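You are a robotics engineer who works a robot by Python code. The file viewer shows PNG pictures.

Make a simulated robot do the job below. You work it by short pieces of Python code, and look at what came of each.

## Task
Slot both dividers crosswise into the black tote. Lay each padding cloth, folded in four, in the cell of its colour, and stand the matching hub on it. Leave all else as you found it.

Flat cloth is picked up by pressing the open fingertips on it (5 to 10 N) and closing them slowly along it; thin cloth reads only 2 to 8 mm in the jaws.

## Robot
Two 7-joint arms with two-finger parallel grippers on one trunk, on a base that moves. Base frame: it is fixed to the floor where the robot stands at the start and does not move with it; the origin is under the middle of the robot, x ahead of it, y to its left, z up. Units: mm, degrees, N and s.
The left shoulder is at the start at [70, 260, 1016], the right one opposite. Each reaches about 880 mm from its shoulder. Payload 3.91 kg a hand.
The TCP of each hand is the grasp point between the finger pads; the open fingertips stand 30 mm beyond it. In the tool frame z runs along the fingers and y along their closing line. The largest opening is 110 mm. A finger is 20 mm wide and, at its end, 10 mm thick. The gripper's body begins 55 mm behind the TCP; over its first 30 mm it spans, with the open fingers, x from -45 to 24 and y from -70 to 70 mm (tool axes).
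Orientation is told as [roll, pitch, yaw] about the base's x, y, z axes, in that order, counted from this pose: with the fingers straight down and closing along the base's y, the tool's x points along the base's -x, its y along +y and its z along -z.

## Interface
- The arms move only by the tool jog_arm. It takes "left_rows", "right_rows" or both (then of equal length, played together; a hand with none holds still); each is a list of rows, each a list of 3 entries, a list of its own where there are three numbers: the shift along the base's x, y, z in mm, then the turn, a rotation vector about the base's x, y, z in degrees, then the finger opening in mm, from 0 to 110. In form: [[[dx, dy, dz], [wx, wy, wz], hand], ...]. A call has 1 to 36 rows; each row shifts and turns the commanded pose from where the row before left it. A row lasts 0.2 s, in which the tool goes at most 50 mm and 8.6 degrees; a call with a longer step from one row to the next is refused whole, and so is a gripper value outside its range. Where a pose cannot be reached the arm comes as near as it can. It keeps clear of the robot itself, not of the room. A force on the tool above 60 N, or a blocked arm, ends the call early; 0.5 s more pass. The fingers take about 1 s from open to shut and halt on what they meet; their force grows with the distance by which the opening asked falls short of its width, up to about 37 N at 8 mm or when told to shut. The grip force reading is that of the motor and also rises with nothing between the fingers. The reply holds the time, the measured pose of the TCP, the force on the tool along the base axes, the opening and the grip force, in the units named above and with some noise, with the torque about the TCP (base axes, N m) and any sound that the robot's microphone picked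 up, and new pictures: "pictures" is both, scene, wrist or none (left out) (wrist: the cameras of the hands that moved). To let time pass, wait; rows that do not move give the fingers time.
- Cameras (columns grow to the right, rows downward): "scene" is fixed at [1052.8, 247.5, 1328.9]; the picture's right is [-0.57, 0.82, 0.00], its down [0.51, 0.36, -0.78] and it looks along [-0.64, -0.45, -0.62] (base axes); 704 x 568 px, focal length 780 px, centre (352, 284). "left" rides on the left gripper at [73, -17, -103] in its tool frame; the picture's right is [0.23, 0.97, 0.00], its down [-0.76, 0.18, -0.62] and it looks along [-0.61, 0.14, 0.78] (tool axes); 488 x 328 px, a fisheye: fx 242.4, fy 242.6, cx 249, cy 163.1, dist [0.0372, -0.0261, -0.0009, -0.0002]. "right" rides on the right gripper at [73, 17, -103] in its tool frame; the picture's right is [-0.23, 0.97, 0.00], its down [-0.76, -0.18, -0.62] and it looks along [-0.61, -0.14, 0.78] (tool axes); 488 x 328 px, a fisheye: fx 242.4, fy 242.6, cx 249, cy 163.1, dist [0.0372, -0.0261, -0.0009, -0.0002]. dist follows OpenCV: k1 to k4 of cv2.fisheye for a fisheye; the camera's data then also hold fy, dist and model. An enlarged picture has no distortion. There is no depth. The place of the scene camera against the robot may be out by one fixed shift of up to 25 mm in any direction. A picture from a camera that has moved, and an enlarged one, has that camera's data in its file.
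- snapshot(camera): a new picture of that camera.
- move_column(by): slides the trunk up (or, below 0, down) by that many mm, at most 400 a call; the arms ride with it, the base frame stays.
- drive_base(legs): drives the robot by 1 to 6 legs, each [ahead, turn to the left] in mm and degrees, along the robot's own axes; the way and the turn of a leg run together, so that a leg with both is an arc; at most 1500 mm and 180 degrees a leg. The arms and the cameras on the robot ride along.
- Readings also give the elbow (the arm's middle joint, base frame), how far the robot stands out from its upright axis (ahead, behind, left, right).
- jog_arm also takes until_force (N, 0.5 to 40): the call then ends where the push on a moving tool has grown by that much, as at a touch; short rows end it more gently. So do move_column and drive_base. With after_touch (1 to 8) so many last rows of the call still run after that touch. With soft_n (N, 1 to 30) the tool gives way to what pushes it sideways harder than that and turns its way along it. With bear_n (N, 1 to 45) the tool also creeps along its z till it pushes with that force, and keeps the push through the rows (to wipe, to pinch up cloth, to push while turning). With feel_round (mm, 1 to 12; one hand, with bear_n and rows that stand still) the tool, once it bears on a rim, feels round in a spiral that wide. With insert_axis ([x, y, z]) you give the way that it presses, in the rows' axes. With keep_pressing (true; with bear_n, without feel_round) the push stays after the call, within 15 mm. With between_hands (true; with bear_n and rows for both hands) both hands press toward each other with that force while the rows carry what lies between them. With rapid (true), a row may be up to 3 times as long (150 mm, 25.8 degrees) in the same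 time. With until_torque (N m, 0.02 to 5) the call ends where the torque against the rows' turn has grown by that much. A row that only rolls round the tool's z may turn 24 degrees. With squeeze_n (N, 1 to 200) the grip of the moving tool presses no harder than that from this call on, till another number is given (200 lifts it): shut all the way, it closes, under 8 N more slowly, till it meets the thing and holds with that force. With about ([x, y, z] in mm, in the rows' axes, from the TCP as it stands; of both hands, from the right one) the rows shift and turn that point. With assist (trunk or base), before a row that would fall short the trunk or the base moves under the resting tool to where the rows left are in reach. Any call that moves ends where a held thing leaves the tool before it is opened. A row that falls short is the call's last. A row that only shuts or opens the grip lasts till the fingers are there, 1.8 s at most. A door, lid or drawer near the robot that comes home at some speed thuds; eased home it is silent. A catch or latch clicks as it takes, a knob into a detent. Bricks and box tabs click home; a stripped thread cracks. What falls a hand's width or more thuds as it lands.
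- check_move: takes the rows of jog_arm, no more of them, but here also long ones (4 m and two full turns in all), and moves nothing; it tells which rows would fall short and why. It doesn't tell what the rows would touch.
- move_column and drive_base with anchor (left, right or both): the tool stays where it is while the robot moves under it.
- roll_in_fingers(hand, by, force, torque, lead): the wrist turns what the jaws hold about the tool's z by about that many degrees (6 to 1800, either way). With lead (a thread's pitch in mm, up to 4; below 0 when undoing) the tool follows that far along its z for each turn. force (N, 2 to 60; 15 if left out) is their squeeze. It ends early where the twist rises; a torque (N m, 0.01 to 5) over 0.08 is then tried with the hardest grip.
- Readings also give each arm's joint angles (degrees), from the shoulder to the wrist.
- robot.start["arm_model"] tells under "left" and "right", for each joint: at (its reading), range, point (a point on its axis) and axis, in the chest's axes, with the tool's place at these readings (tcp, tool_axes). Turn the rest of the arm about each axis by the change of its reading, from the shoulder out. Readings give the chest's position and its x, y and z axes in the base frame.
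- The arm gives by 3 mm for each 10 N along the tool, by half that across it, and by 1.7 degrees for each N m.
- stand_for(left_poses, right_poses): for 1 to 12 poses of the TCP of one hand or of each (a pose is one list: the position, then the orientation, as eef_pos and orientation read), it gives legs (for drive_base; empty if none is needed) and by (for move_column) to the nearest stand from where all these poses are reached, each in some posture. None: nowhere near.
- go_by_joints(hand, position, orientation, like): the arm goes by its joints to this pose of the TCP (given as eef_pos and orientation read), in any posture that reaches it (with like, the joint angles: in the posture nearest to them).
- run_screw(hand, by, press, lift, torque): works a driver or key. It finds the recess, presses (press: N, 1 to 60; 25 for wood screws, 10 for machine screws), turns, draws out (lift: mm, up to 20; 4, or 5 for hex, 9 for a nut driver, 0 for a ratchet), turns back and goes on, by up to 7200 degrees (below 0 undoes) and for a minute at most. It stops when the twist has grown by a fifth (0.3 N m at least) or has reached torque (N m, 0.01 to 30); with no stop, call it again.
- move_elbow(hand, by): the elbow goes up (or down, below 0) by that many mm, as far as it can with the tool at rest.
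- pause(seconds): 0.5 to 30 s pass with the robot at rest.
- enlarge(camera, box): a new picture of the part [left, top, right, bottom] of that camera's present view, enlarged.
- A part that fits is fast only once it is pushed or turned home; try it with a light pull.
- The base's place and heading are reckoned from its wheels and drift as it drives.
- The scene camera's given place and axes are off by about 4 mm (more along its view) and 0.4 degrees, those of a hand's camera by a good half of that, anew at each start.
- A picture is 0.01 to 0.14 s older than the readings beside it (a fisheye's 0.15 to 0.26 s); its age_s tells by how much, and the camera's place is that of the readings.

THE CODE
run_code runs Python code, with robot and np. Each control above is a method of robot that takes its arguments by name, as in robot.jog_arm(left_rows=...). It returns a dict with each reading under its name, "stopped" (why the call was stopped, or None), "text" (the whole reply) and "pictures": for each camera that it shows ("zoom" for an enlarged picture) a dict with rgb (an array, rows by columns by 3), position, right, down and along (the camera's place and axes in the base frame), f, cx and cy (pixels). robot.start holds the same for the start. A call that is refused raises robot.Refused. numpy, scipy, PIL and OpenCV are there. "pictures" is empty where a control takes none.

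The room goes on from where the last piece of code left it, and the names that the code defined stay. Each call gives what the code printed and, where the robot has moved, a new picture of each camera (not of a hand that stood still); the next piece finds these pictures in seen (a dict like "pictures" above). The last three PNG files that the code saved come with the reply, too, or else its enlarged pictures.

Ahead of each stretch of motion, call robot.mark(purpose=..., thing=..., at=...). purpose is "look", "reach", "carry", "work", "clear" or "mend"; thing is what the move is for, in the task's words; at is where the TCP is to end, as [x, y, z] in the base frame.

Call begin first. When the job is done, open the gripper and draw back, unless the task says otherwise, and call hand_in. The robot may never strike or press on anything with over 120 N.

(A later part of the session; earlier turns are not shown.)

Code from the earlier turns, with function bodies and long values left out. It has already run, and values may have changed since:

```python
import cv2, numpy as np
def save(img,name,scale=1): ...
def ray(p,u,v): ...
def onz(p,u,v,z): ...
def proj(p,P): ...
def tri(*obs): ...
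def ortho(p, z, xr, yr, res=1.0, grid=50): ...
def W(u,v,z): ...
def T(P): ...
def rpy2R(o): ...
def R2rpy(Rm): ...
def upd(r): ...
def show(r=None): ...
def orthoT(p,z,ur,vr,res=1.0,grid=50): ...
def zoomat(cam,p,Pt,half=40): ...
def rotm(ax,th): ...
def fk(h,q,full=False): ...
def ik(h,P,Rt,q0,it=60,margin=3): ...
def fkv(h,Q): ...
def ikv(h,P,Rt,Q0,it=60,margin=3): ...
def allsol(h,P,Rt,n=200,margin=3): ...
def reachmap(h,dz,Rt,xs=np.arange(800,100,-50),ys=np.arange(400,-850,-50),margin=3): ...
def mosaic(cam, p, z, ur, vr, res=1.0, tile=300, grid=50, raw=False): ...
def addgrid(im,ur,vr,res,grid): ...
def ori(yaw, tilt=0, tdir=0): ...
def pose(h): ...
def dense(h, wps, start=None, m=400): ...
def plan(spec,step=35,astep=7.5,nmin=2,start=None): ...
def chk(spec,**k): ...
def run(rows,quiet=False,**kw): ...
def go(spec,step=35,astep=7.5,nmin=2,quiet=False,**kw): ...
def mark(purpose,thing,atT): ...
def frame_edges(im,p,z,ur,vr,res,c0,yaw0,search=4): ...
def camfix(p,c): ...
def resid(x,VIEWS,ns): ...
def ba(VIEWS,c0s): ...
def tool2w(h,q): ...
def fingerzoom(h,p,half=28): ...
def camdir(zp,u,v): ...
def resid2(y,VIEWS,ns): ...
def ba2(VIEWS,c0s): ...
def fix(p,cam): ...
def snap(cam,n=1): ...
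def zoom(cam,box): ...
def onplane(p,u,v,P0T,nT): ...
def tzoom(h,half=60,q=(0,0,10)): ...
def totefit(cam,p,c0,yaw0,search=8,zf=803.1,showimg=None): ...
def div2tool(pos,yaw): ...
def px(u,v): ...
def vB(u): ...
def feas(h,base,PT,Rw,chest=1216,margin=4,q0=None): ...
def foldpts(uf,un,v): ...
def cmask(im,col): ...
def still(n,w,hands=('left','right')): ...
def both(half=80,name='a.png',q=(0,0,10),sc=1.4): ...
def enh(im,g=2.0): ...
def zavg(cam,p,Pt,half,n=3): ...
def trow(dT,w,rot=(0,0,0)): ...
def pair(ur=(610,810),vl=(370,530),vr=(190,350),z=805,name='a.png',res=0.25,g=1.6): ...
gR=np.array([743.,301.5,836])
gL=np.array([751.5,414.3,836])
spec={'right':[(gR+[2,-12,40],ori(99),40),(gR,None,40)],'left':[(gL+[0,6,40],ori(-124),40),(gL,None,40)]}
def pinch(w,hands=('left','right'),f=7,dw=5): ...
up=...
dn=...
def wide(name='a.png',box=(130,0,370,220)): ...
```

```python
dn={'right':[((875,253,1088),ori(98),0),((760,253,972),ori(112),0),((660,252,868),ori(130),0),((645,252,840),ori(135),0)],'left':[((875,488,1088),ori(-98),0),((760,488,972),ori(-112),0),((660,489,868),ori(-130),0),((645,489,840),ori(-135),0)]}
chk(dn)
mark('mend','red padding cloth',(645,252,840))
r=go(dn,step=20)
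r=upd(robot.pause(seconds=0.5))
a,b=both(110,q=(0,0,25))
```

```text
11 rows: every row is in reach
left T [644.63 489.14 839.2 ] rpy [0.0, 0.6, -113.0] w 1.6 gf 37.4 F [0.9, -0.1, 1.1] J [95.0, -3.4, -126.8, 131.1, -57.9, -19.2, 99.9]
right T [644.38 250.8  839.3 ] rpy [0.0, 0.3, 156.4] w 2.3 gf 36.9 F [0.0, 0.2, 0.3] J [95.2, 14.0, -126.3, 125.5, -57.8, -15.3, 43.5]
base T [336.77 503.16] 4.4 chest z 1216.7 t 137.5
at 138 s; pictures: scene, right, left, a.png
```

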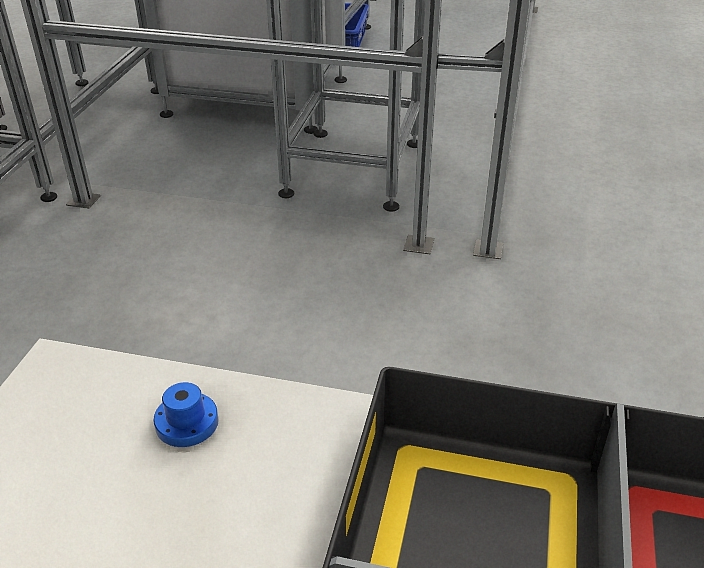

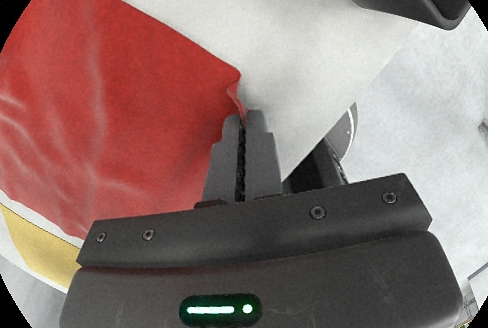

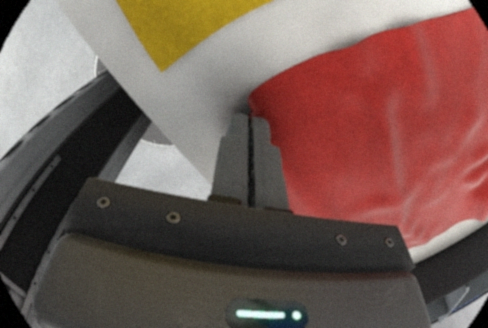

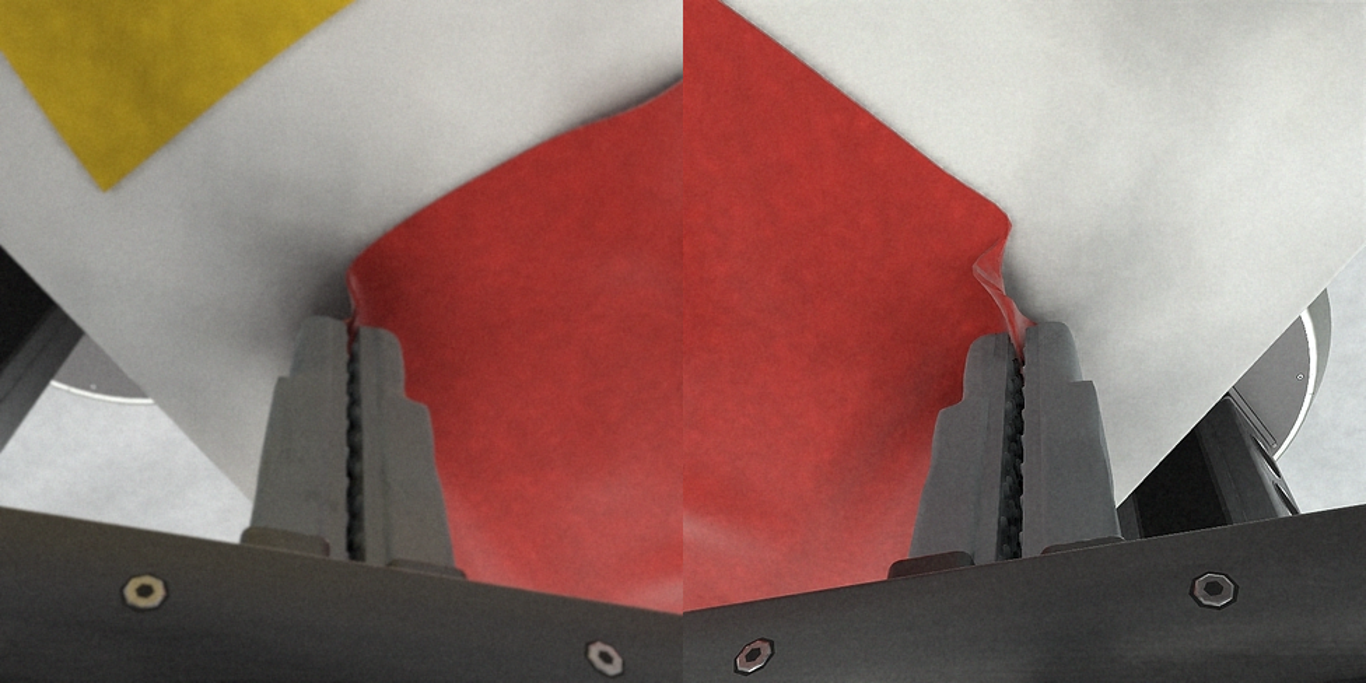

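```python
mark('clear','red padding cloth',(632,238,842))
r=go({'right':[((632,238,842),None,40)],'left':[((632,502,842),None,40)]},nmin=4,quiet=True)
mark('reach','red padding cloth',(650,370,836))
spec={'right':[((634,240,885),None,40),((660,300,945),ori(160),40),((680,365,950),ori(180),40)],'left':[((636,502,885),None,40),((790,480,960),ori(-160),40),((895,385,970),ori(-180),40)]};chk(spec)
r=go(spec,step=32)
r=upd(robot.pause(seconds=0.5))
def two(UR,VR,z=802,res=0.5,name='a.png',g=1.4,grid=20,tile=190):
    CL=snap('left');CR=snap('right')
    m=mosaic('right',CR,z,UR,VR,res,tile,raw=True);m2=mosaic('left',CL,z,UR,VR,res,tile,raw=True)
    save(np.hstack([addgrid(enh(m2,g),UR,VR,res,grid),addgrid(enh(m,g),UR,VR,res,grid)]),name);return m2,m
mm=two((590,950),(190,550),grid=50)
```

```text
11 rows: every row is in reach
left T [895.78 385.41 970.3 ] rpy [-0.1, -0.4, -157.9] w 40.6 gf 0.0 F [0.5, -0.1, 0.0] J [110.8, -0.3, -127.0, 81.4, -55.9, 26.2, 10.5]
right T [679.27 365.29 950.1 ] rpy [0.1, 0.2, -158.2] w 39.5 gf 0.0 F [-0.1, -0.1, 0.4] J [109.4, -1.4, -113.4, 121.8, -60.1, 4.5, 13.1]
base T [336.77 503.16] 4.4 chest z 1216.9 t 142.2
at 143 s; pictures: scene, right, left, a.png
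```

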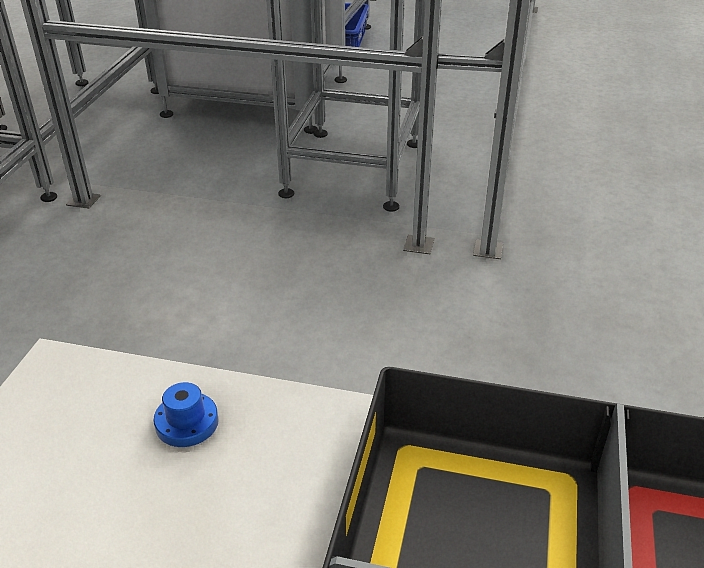

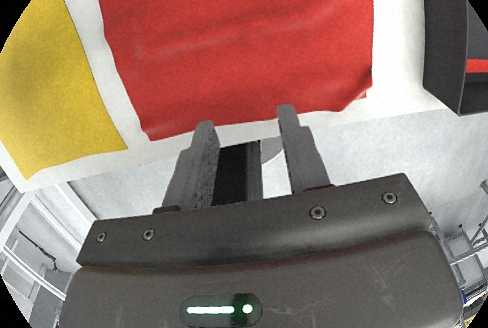

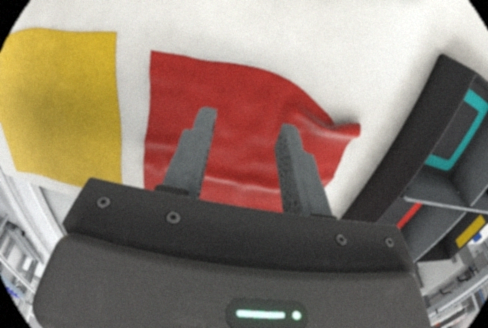

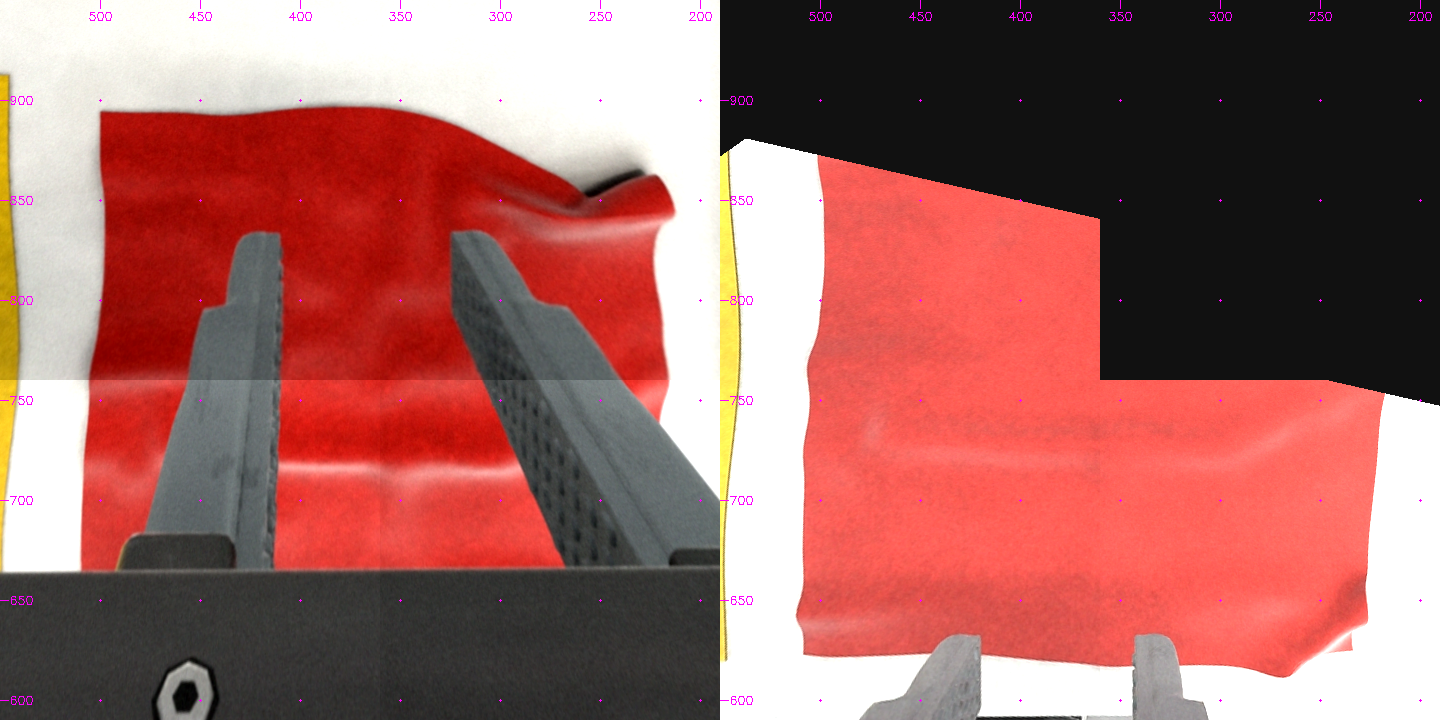

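```python
gR=np.array([636.,363,836]);gL=np.array([880.,356,836])
spec={'right':[(gR+[8,0,45],ori(178.5),42),(gR,None,42)],'left':[(gL+[3,4,45],ori(-181.5),42),(gL,None,42)]};chk(spec)
mark('reach','red padding cloth',gR)
r=go(spec,step=30,quiet=True)
mark('work','red padding cloth',gR)
r=pinch(42)
a,b=both(90,q=(0,0,25))
```

```text
4 rows: every row is in reach
left T [879.43 356.6  831.5 ] rpy [0.4, 0.1, -160.2] w 2.3 gf 34.5 F [-1.6, -0.3, 7.9] J [91.3, -5.8, -126.2, 68.1, -55.8, 13.9, 3.2]
right T [634.88 363.73 831.5 ] rpy [0.0, 0.0, -159.8] w 2.3 gf 31.1 F [0.2, 0.8, 5.0] J [93.1, -5.5, -125.2, 120.2, -57.0, -14.2, 14.7]
base T [336.77 503.16] 4.4 chest z 1224.0 t 148.6
at 149 s; pictures: scene, right, left, a.png
```

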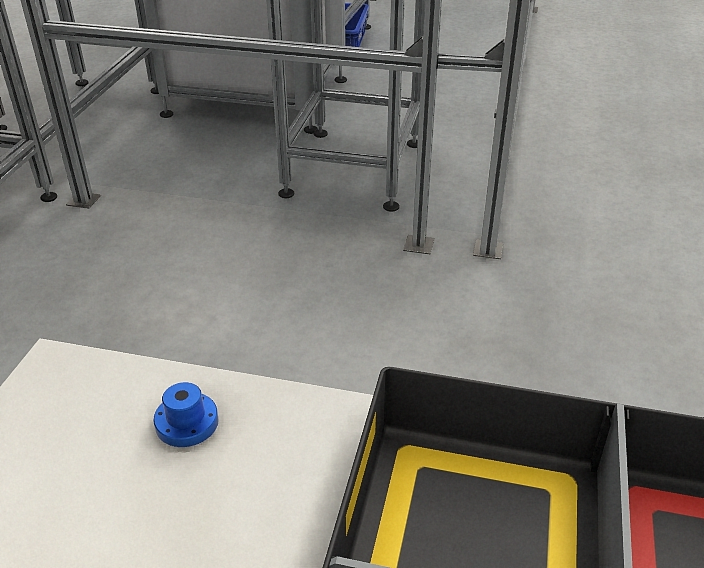

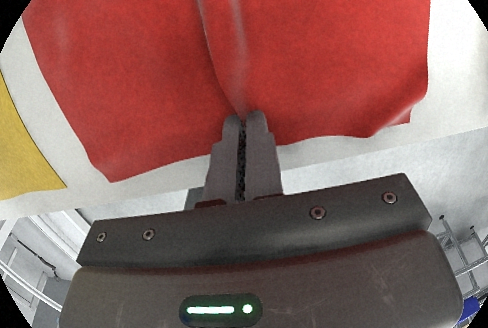

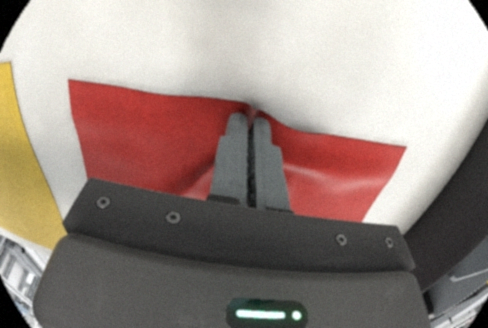

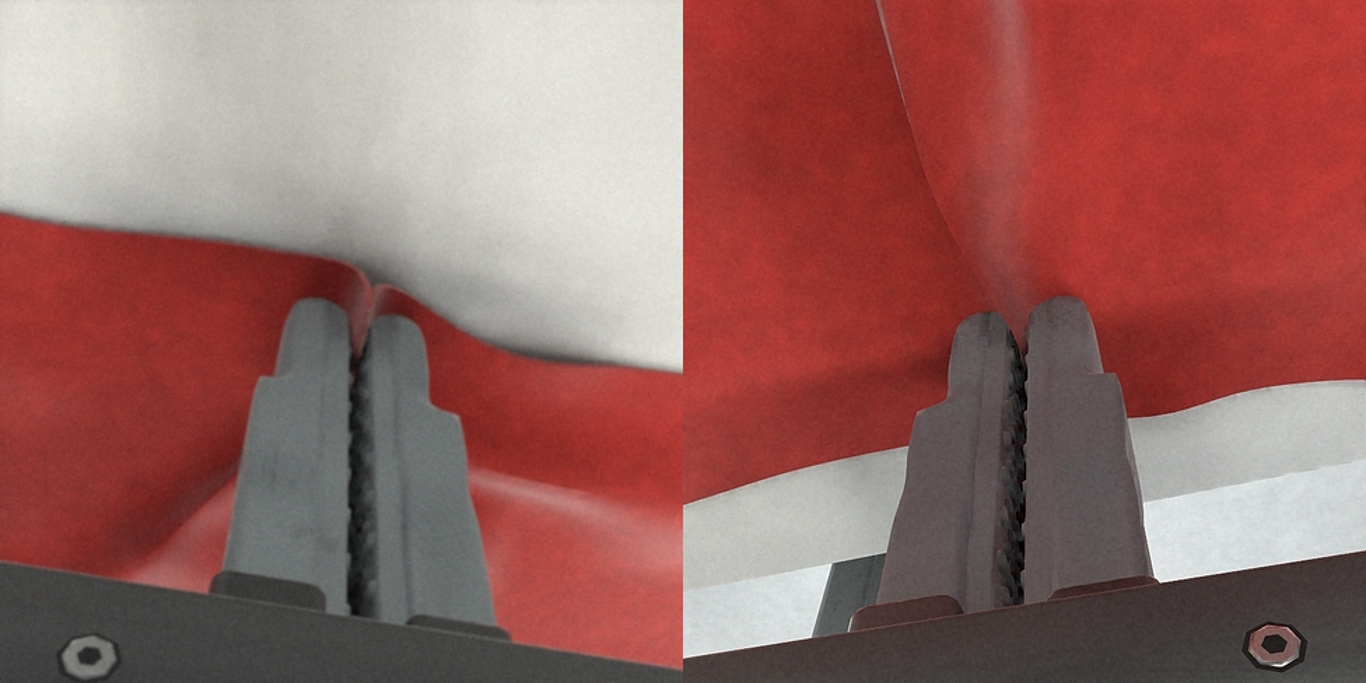

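```python
up={'right':[((638,365,900),None,0),((650,415,985),ori(180),0)],'left':[((888,360,900),None,0),((902,415,985),ori(-180),0)]}
dn={'right':[((650,392,965),None,0),((650,300,872),None,0),((650,280,842),None,0)],'left':[((902,392,965),None,0),((902,300,872),None,0),((902,280,842),None,0)]}
chk({h:up[h]+dn[h] for h in up})
mark('work','red padding cloth',(650,415,985))
r=go(up,step=22)
r=upd(robot.pause(seconds=0.6))
a,b=wide()
```

```text
12 rows: every row is in reach
left T [902.38 414.3  982.6 ] rpy [-0.5, 0.1, -158.2] w 2.3 gf 34.2 F [0.1, 0.0, -0.4] J [107.7, 5.8, -118.7, 83.6, -65.7, 20.4, 5.0]
right T [650.8  414.53 982.6 ] rpy [0.2, -0.2, -158.7] w 2.3 gf 31.0 F [0.1, -0.1, 0.0] J [112.6, -8.1, -107.6, 123.6, -60.7, 8.0, 23.3]
base T [336.77 503.16] 4.4 chest z 1224.6 t 150.7
at 152 s; pictures: scene, right, left, a.png
```

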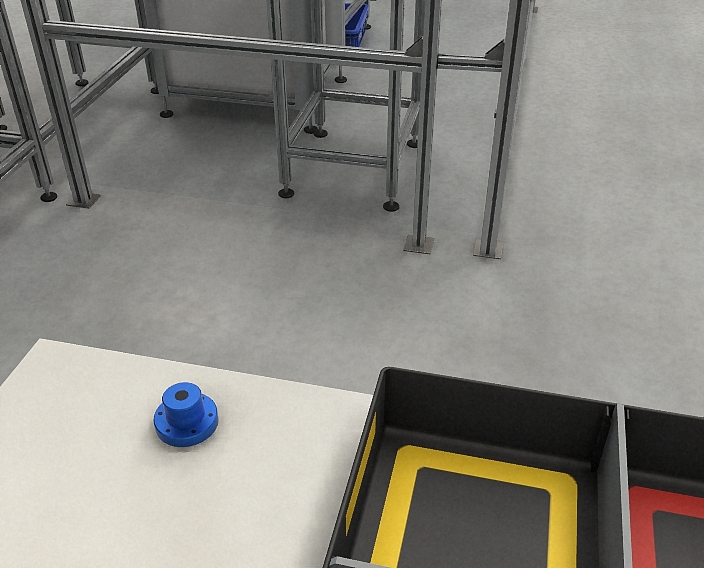

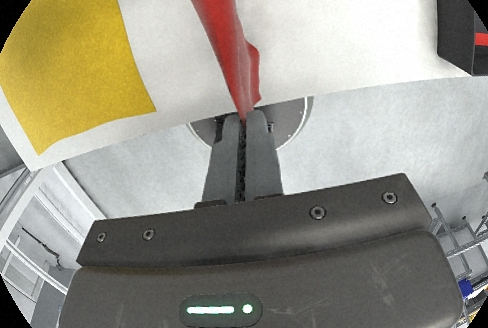

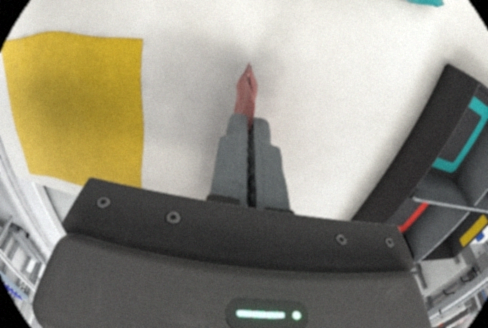

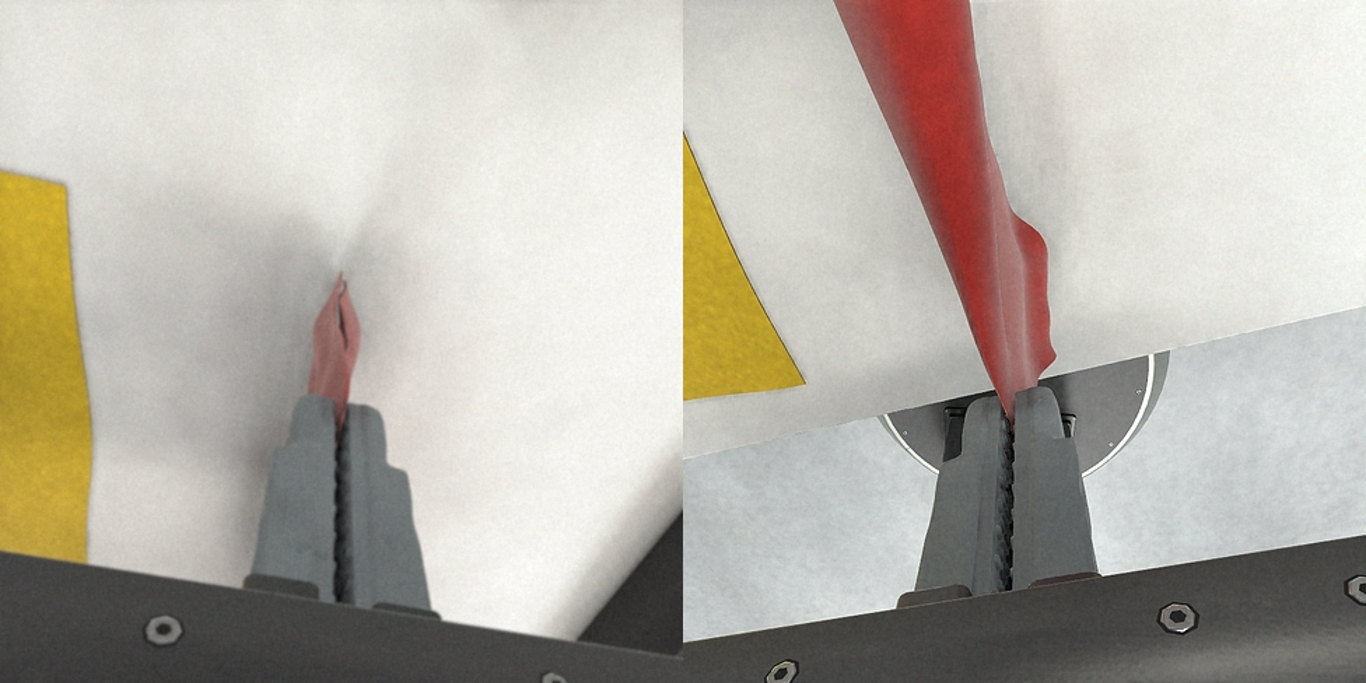

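```python
dn={'right':[((649,392,963),None,0),((649,298,872),None,0),((649,272,843),None,0)],'left':[((904,392,963),None,0),((904,298,872),None,0),((904,272,843),None,0)]}
mark('work','red padding cloth',(649,272,843))
r=go(dn,step=16)
r=upd(robot.pause(seconds=0.5))
a,b=both(115,q=(0,0,30))
```

```text
left T [904.46 278.29 848.3 ] rpy [-0.1, 0.0, -158.3] w 2.3 gf 34.4 F [0.2, -0.4, 0.3] J [91.2, -23.4, -146.3, 41.8, -45.4, 39.5, 8.8]
right T [649.28 271.34 843.1 ] rpy [0.1, -0.3, -158.3] w 2.3 gf 31.6 F [0.1, 0.0, 0.7] J [95.6, 10.0, -127.0, 123.7, -56.2, -14.0, 0.2]
base T [336.77 503.16] 4.4 chest z 1223.4 t 155.4
at 156 s; pictures: scene, right, left, a.png
```

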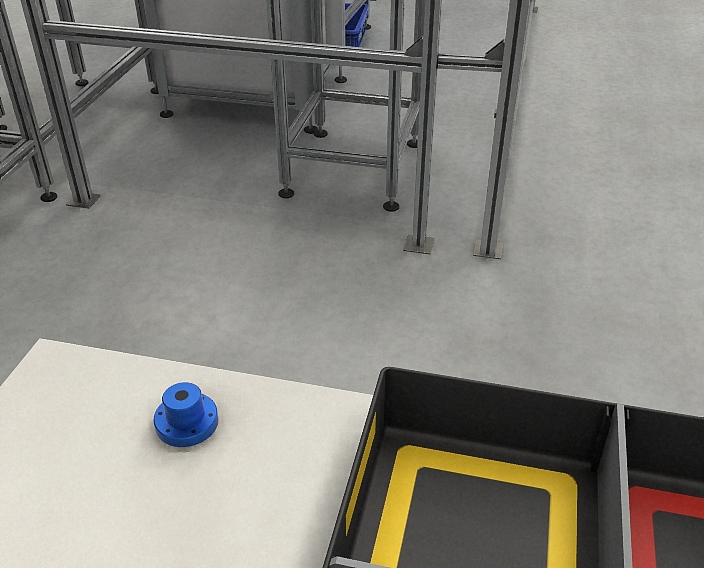

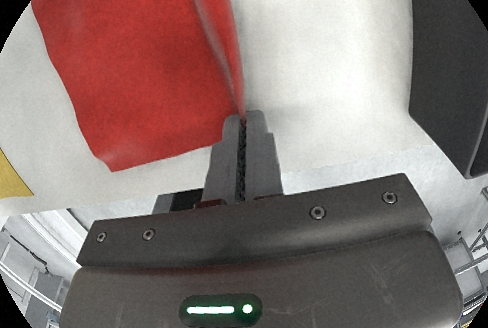

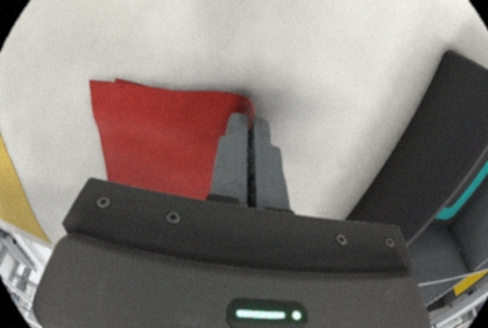

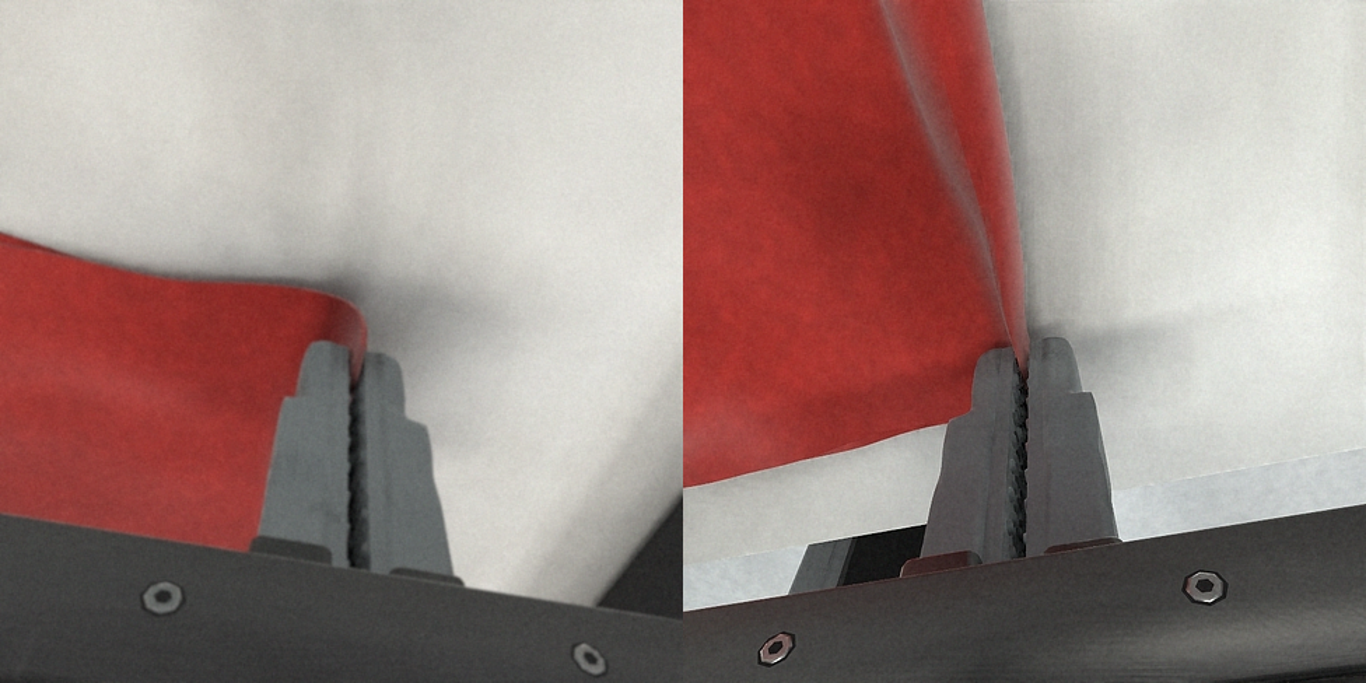

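```python
spec={'right':[((649,258,843),None,24),((649,240,846),None,30),((655,232,890),None,40)],'left':[((902,264,846),ori(-180,5,-90),24),((899,246,848),ori(-180,11,-90),30),((890,245,890),ori(-180,11,-90),40)]}
chk(spec)
```

```text
3 rows: every row is in reach
at 156 s; pictures: scene
```

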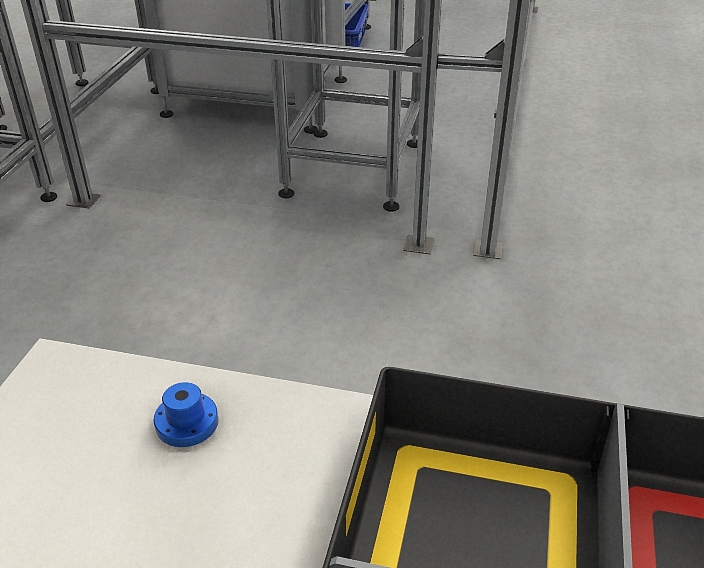

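```python
mark('clear','red padding cloth',(649,240,846))
r=go({h:v[:2] for h,v in spec.items()},step=6,astep=2.5,quiet=True)
mark('reach','red padding cloth',(777,270,836))
spec={'right':[((652,236,885),None,40),((700,232,930),ori(135),50),((777,235,935),ori(90),56)],'left':[((892,255,890),ori(-180,9,-90),40),((850,380,935),ori(-135),50),((777,420,935),ori(-90),56)]};chk(spec)
r=go(spec,step=32)
r=upd(robot.pause(seconds=0.5))
mm=two((600,950),(200,450),res=0.4,grid=20)
```

```text
14 rows: every row is in reach
left T [776.7  419.86 934.9 ] rpy [0.0, -0.3, -68.3] w 54.3 gf 0.0 F [0.2, -0.1, 0.2] J [101.6, 7.0, -109.9, 109.1, -68.7, 4.8, 118.4]
right T [777.17 234.69 935.3 ] rpy [0.1, -0.1, 111.5] w 56.2 gf 0.1 F [-0.4, -0.2, 0.1] J [104.7, 14.4, -117.2, 103.2, -64.0, 8.8, 70.2]
base T [336.77 503.16] 4.4 chest z 1217.0 t 161.4
at 162 s; pictures: scene, right, left, a.png
```

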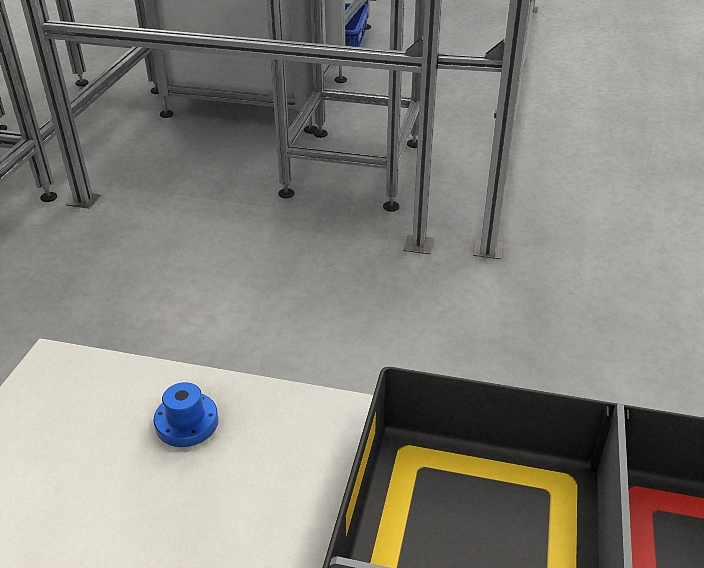

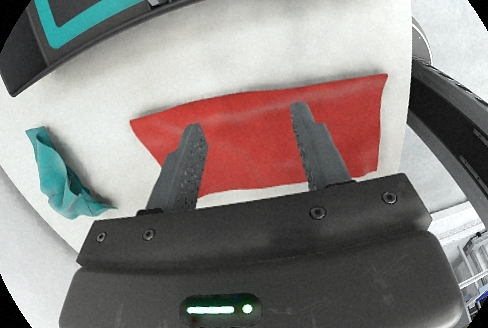

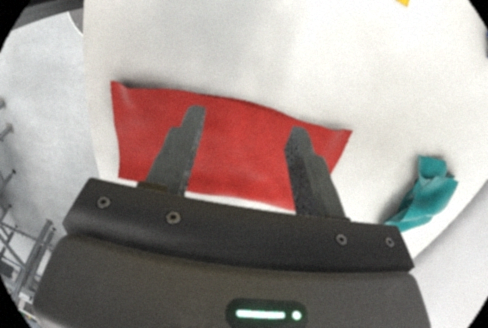

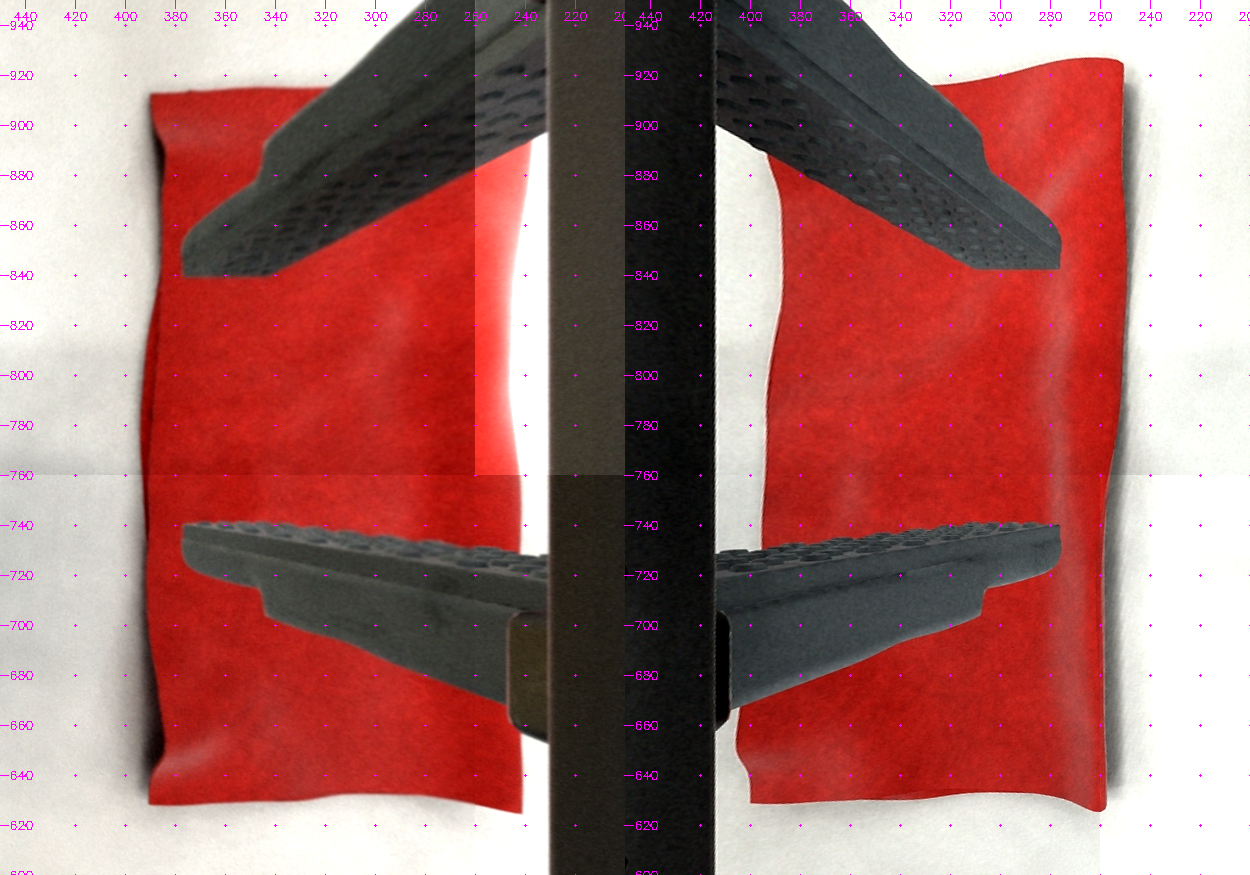

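```python
gR=np.array([773.5,267,838]);gL=np.array([772.,374,838])
spec={'right':[(gR+[0,-6,40],ori(90),56),(gR,None,56)],'left':[(gL+[0,8,40],ori(-90),56),(gL,None,56)]};chk(spec)
mark('reach','red padding cloth',gR)
r=go(spec,step=28,quiet=True)
mark('work','red padding cloth',gR)
r=pinch(56,f=8,dw=6)
a,b=both(55,q=(8,0,22))
```

```text
4 rows: every row is in reach
left T [771.17 373.55 832.5 ] rpy [0.0, 0.1, -68.4] w 2.3 gf 30.3 F [0.0, 0.2, 7.5] J [89.5, -1.9, -115.4, 92.9, -64.8, -1.6, 111.7]
right T [773.49 267.76 832.  ] rpy [-0.3, 0.0, 111.5] w 3.9 gf 23.0 F [-0.6, 0.4, 7.2] J [92.8, 8.3, -121.3, 96.2, -58.9, -0.6, 69.9]
base T [336.77 503.16] 4.4 chest z 1216.3 t 168.3
at 168 s; pictures: scene, right, left, a.png
```

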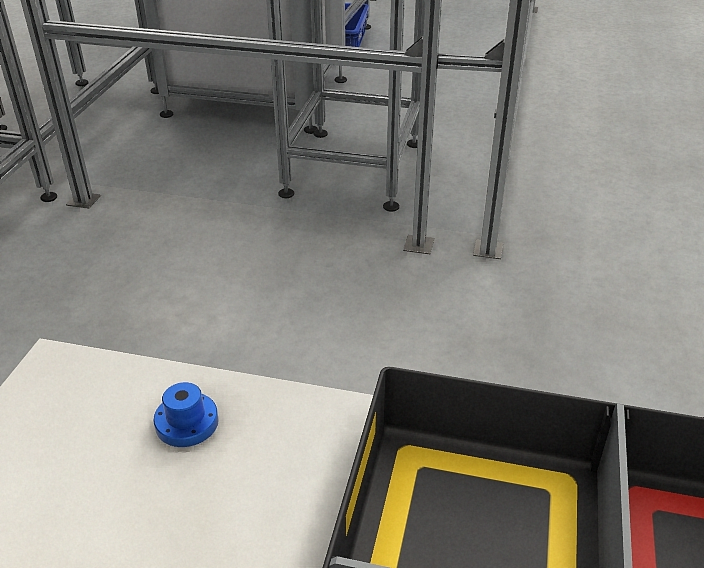

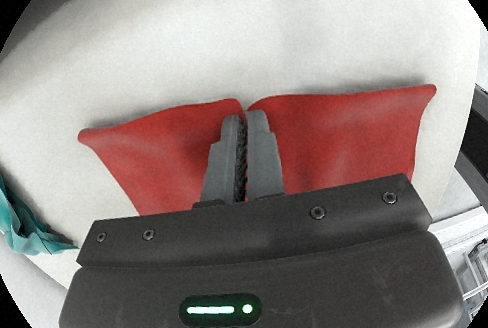

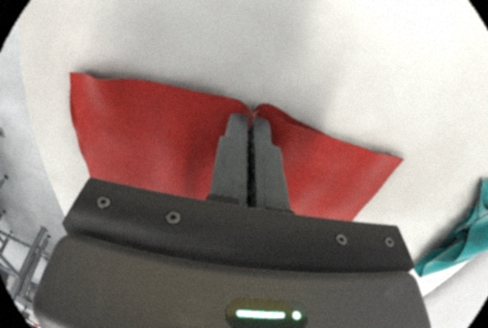

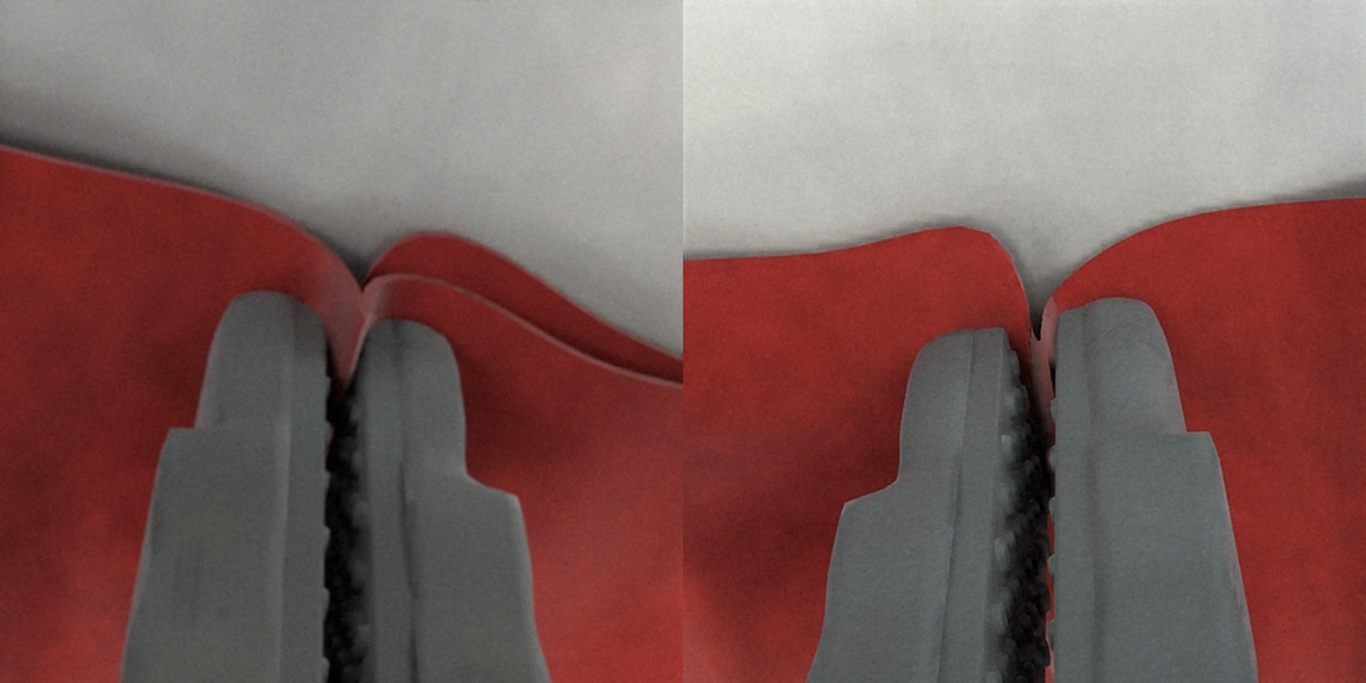

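```python
pr,_r=pose('right');pl,_l=pose('left')
mark('work','red padding cloth',pr+[0,0,37])
r=go({'right':[(pr+[0,0,37],None,0)],'left':[(pl+[0,0,37],None,0)]},step=12)
r=upd(robot.pause(seconds=0.5))
a,b=both(70,q=(8,0,40))
```

```text
left T [771.85 373.92 866.3 ] rpy [-0.1, 0.2, -68.3] w 2.3 gf 30.8 F [0.0, 0.1, -0.3] J [92.9, -0.9, -112.5, 96.0, -67.3, 0.7, 113.8]
right T [773.16 266.93 865.7 ] rpy [-0.2, 0.1, 111.4] w 3.9 gf 22.6 F [-0.2, 0.1, 0.1] J [96.3, 9.4, -119.0, 99.4, -61.5, 1.6, 71.9]
base T [336.77 503.16] 4.4 chest z 1216.2 t 169.5
at 170 s; pictures: scene, right, left, a.png
```

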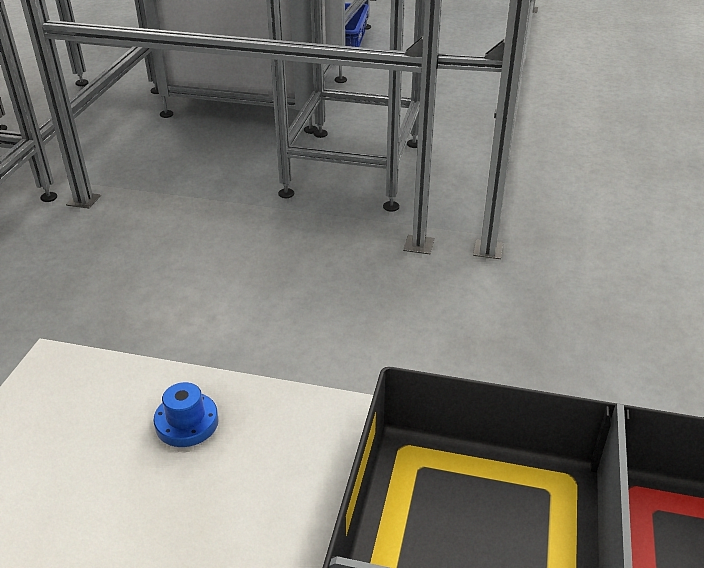

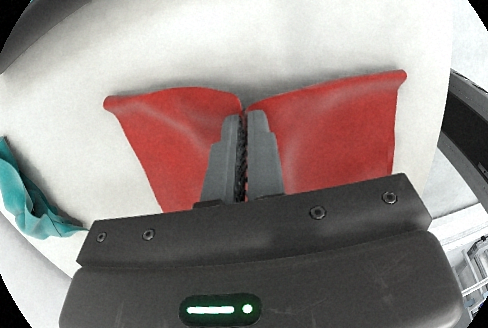

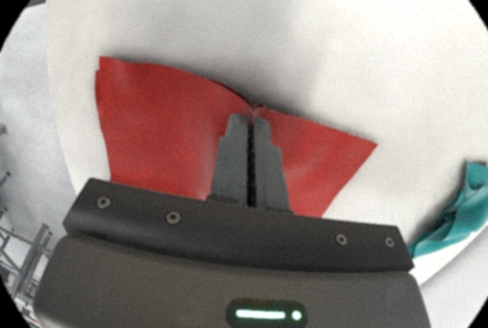

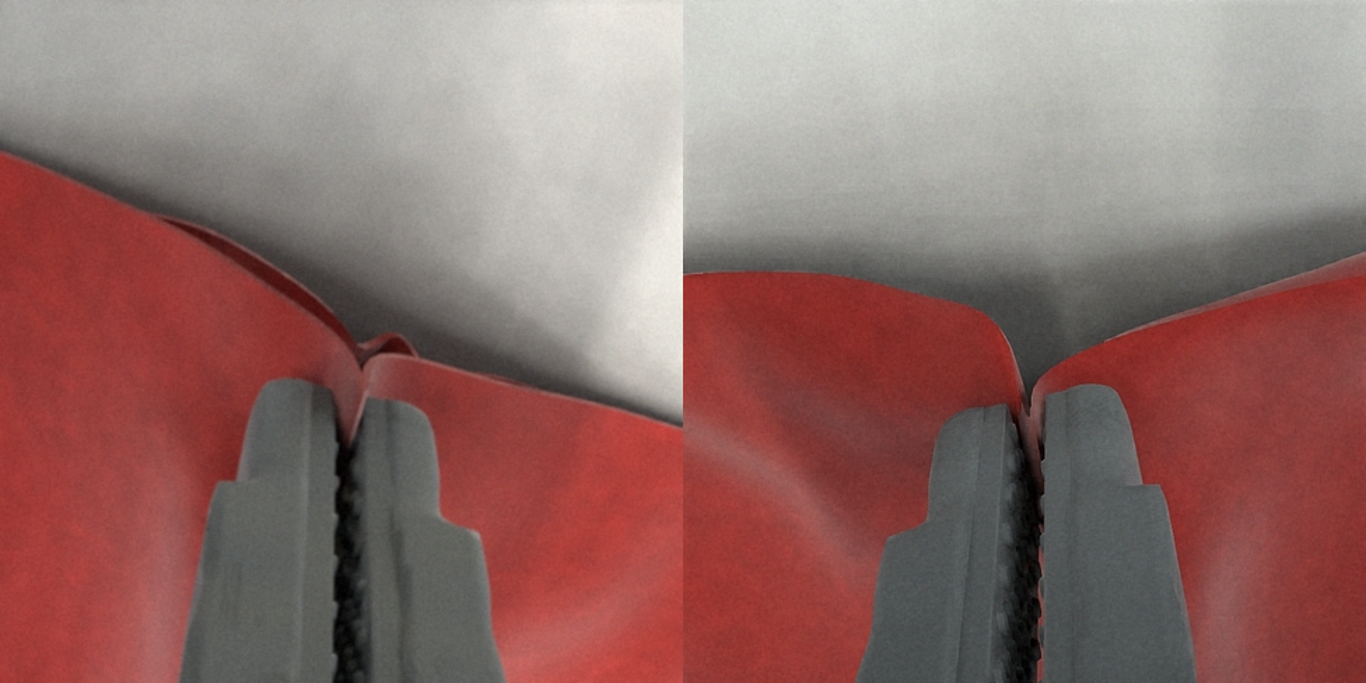

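```python
for nm,(u,v) in dict(bot=(360,345),bot2=(395,335),botl=(280,275),top=(362,368),top2=(390,354),topl=(280,295)).items():
    print(nm,[onplane(a,u/1.4,v/1.4,(0,vv,0),[0,1,0]) for vv in(384,390)],T(onz(a,u/1.4,v/1.4,812)))
CL=snap('left');zz=zavg('left',CL,(772,388,835),22);save(enh(zz['rgb'],2),'a.png',2)
```

```text
bot [array([773.9 , 384.  , 821.54]), array([772.22, 390.  , 834.99])] [775.09 379.75 812.  ]
bot2 [array([779.59, 384.  , 815.07]), array([777.4 , 390.  , 829.11])] [780.07 382.69 812.  ]
botl [array([760.73, 384.  , 801.78]), array([760.24, 390.  , 817.03])] [760.4  388.02 812.  ]
top [array([774.1 , 384.  , 829.13]), array([772.4 , 390.  , 841.89])] [776.38 375.95 812.  ]
top2 [array([778.53, 384.  , 822.33]), array([776.43, 390.  , 835.71])] [780.15 379.37 812.  ]
topl [array([761.11, 384.  , 809.81]), array([760.59, 390.  , 824.33])] [761.03 384.9  812.  ]
at 170 s; pictures: a.png
```

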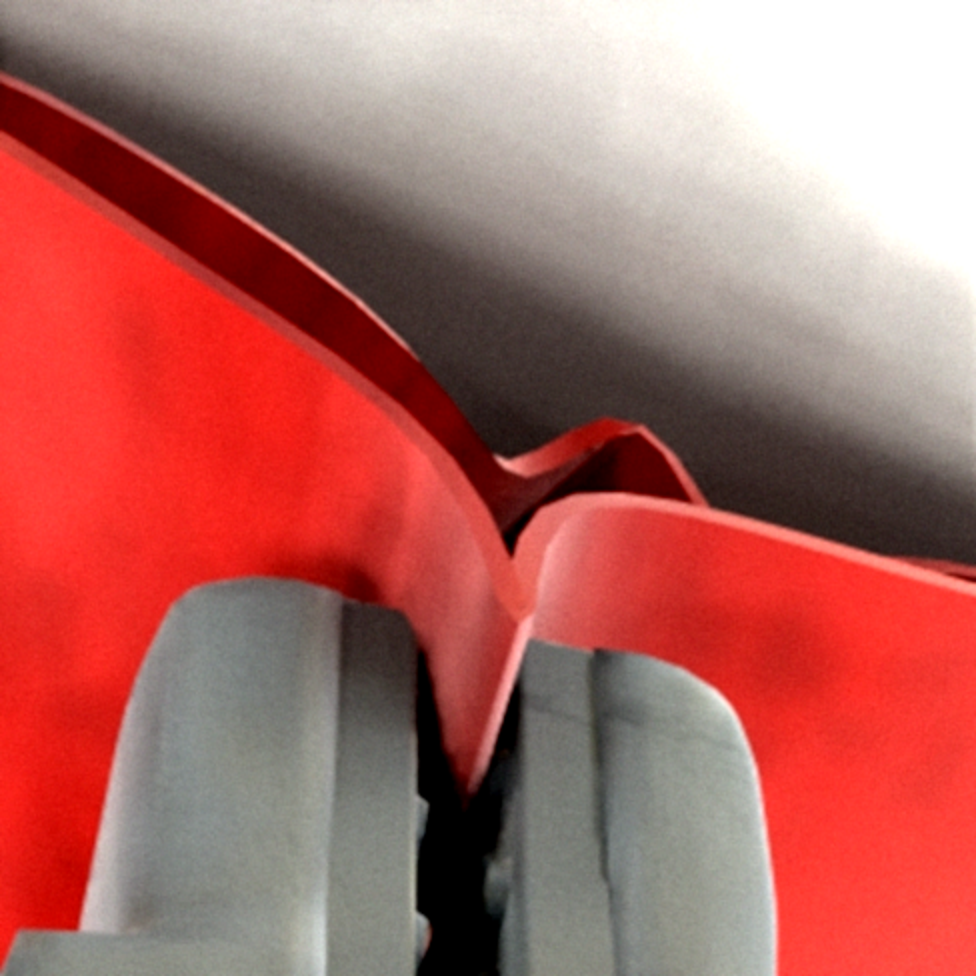

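```python
pr,_r=pose('right');pl,_l=pose('left')
mark('work','red padding cloth',pr+[0,0,40])
r=go({'right':[(pr+[0,0,40],None,0)],'left':[(pl+[0,0,40],None,0)]},step=12)
r=upd(robot.pause(seconds=0.5))
a,b=both(70,q=(8,0,50))
```

```text
left T [771.91 374.33 906.  ] rpy [-0.1, 0.2, -68.3] w 2.3 gf 30.8 F [-0.1, -0.1, 0.2] J [96.8, 0.0, -109.2, 98.9, -70.1, 3.9, 115.7]
right T [773.34 266.85 905.2 ] rpy [-0.1, 0.1, 111.4] w 3.9 gf 22.5 F [-0.3, 0.0, -0.1] J [100.4, 10.4, -116.3, 102.2, -64.2, 4.8, 73.6]
base T [336.77 503.16] 4.4 chest z 1216.2 t 171.2
at 172 s; pictures: scene, right, left, a.png
```

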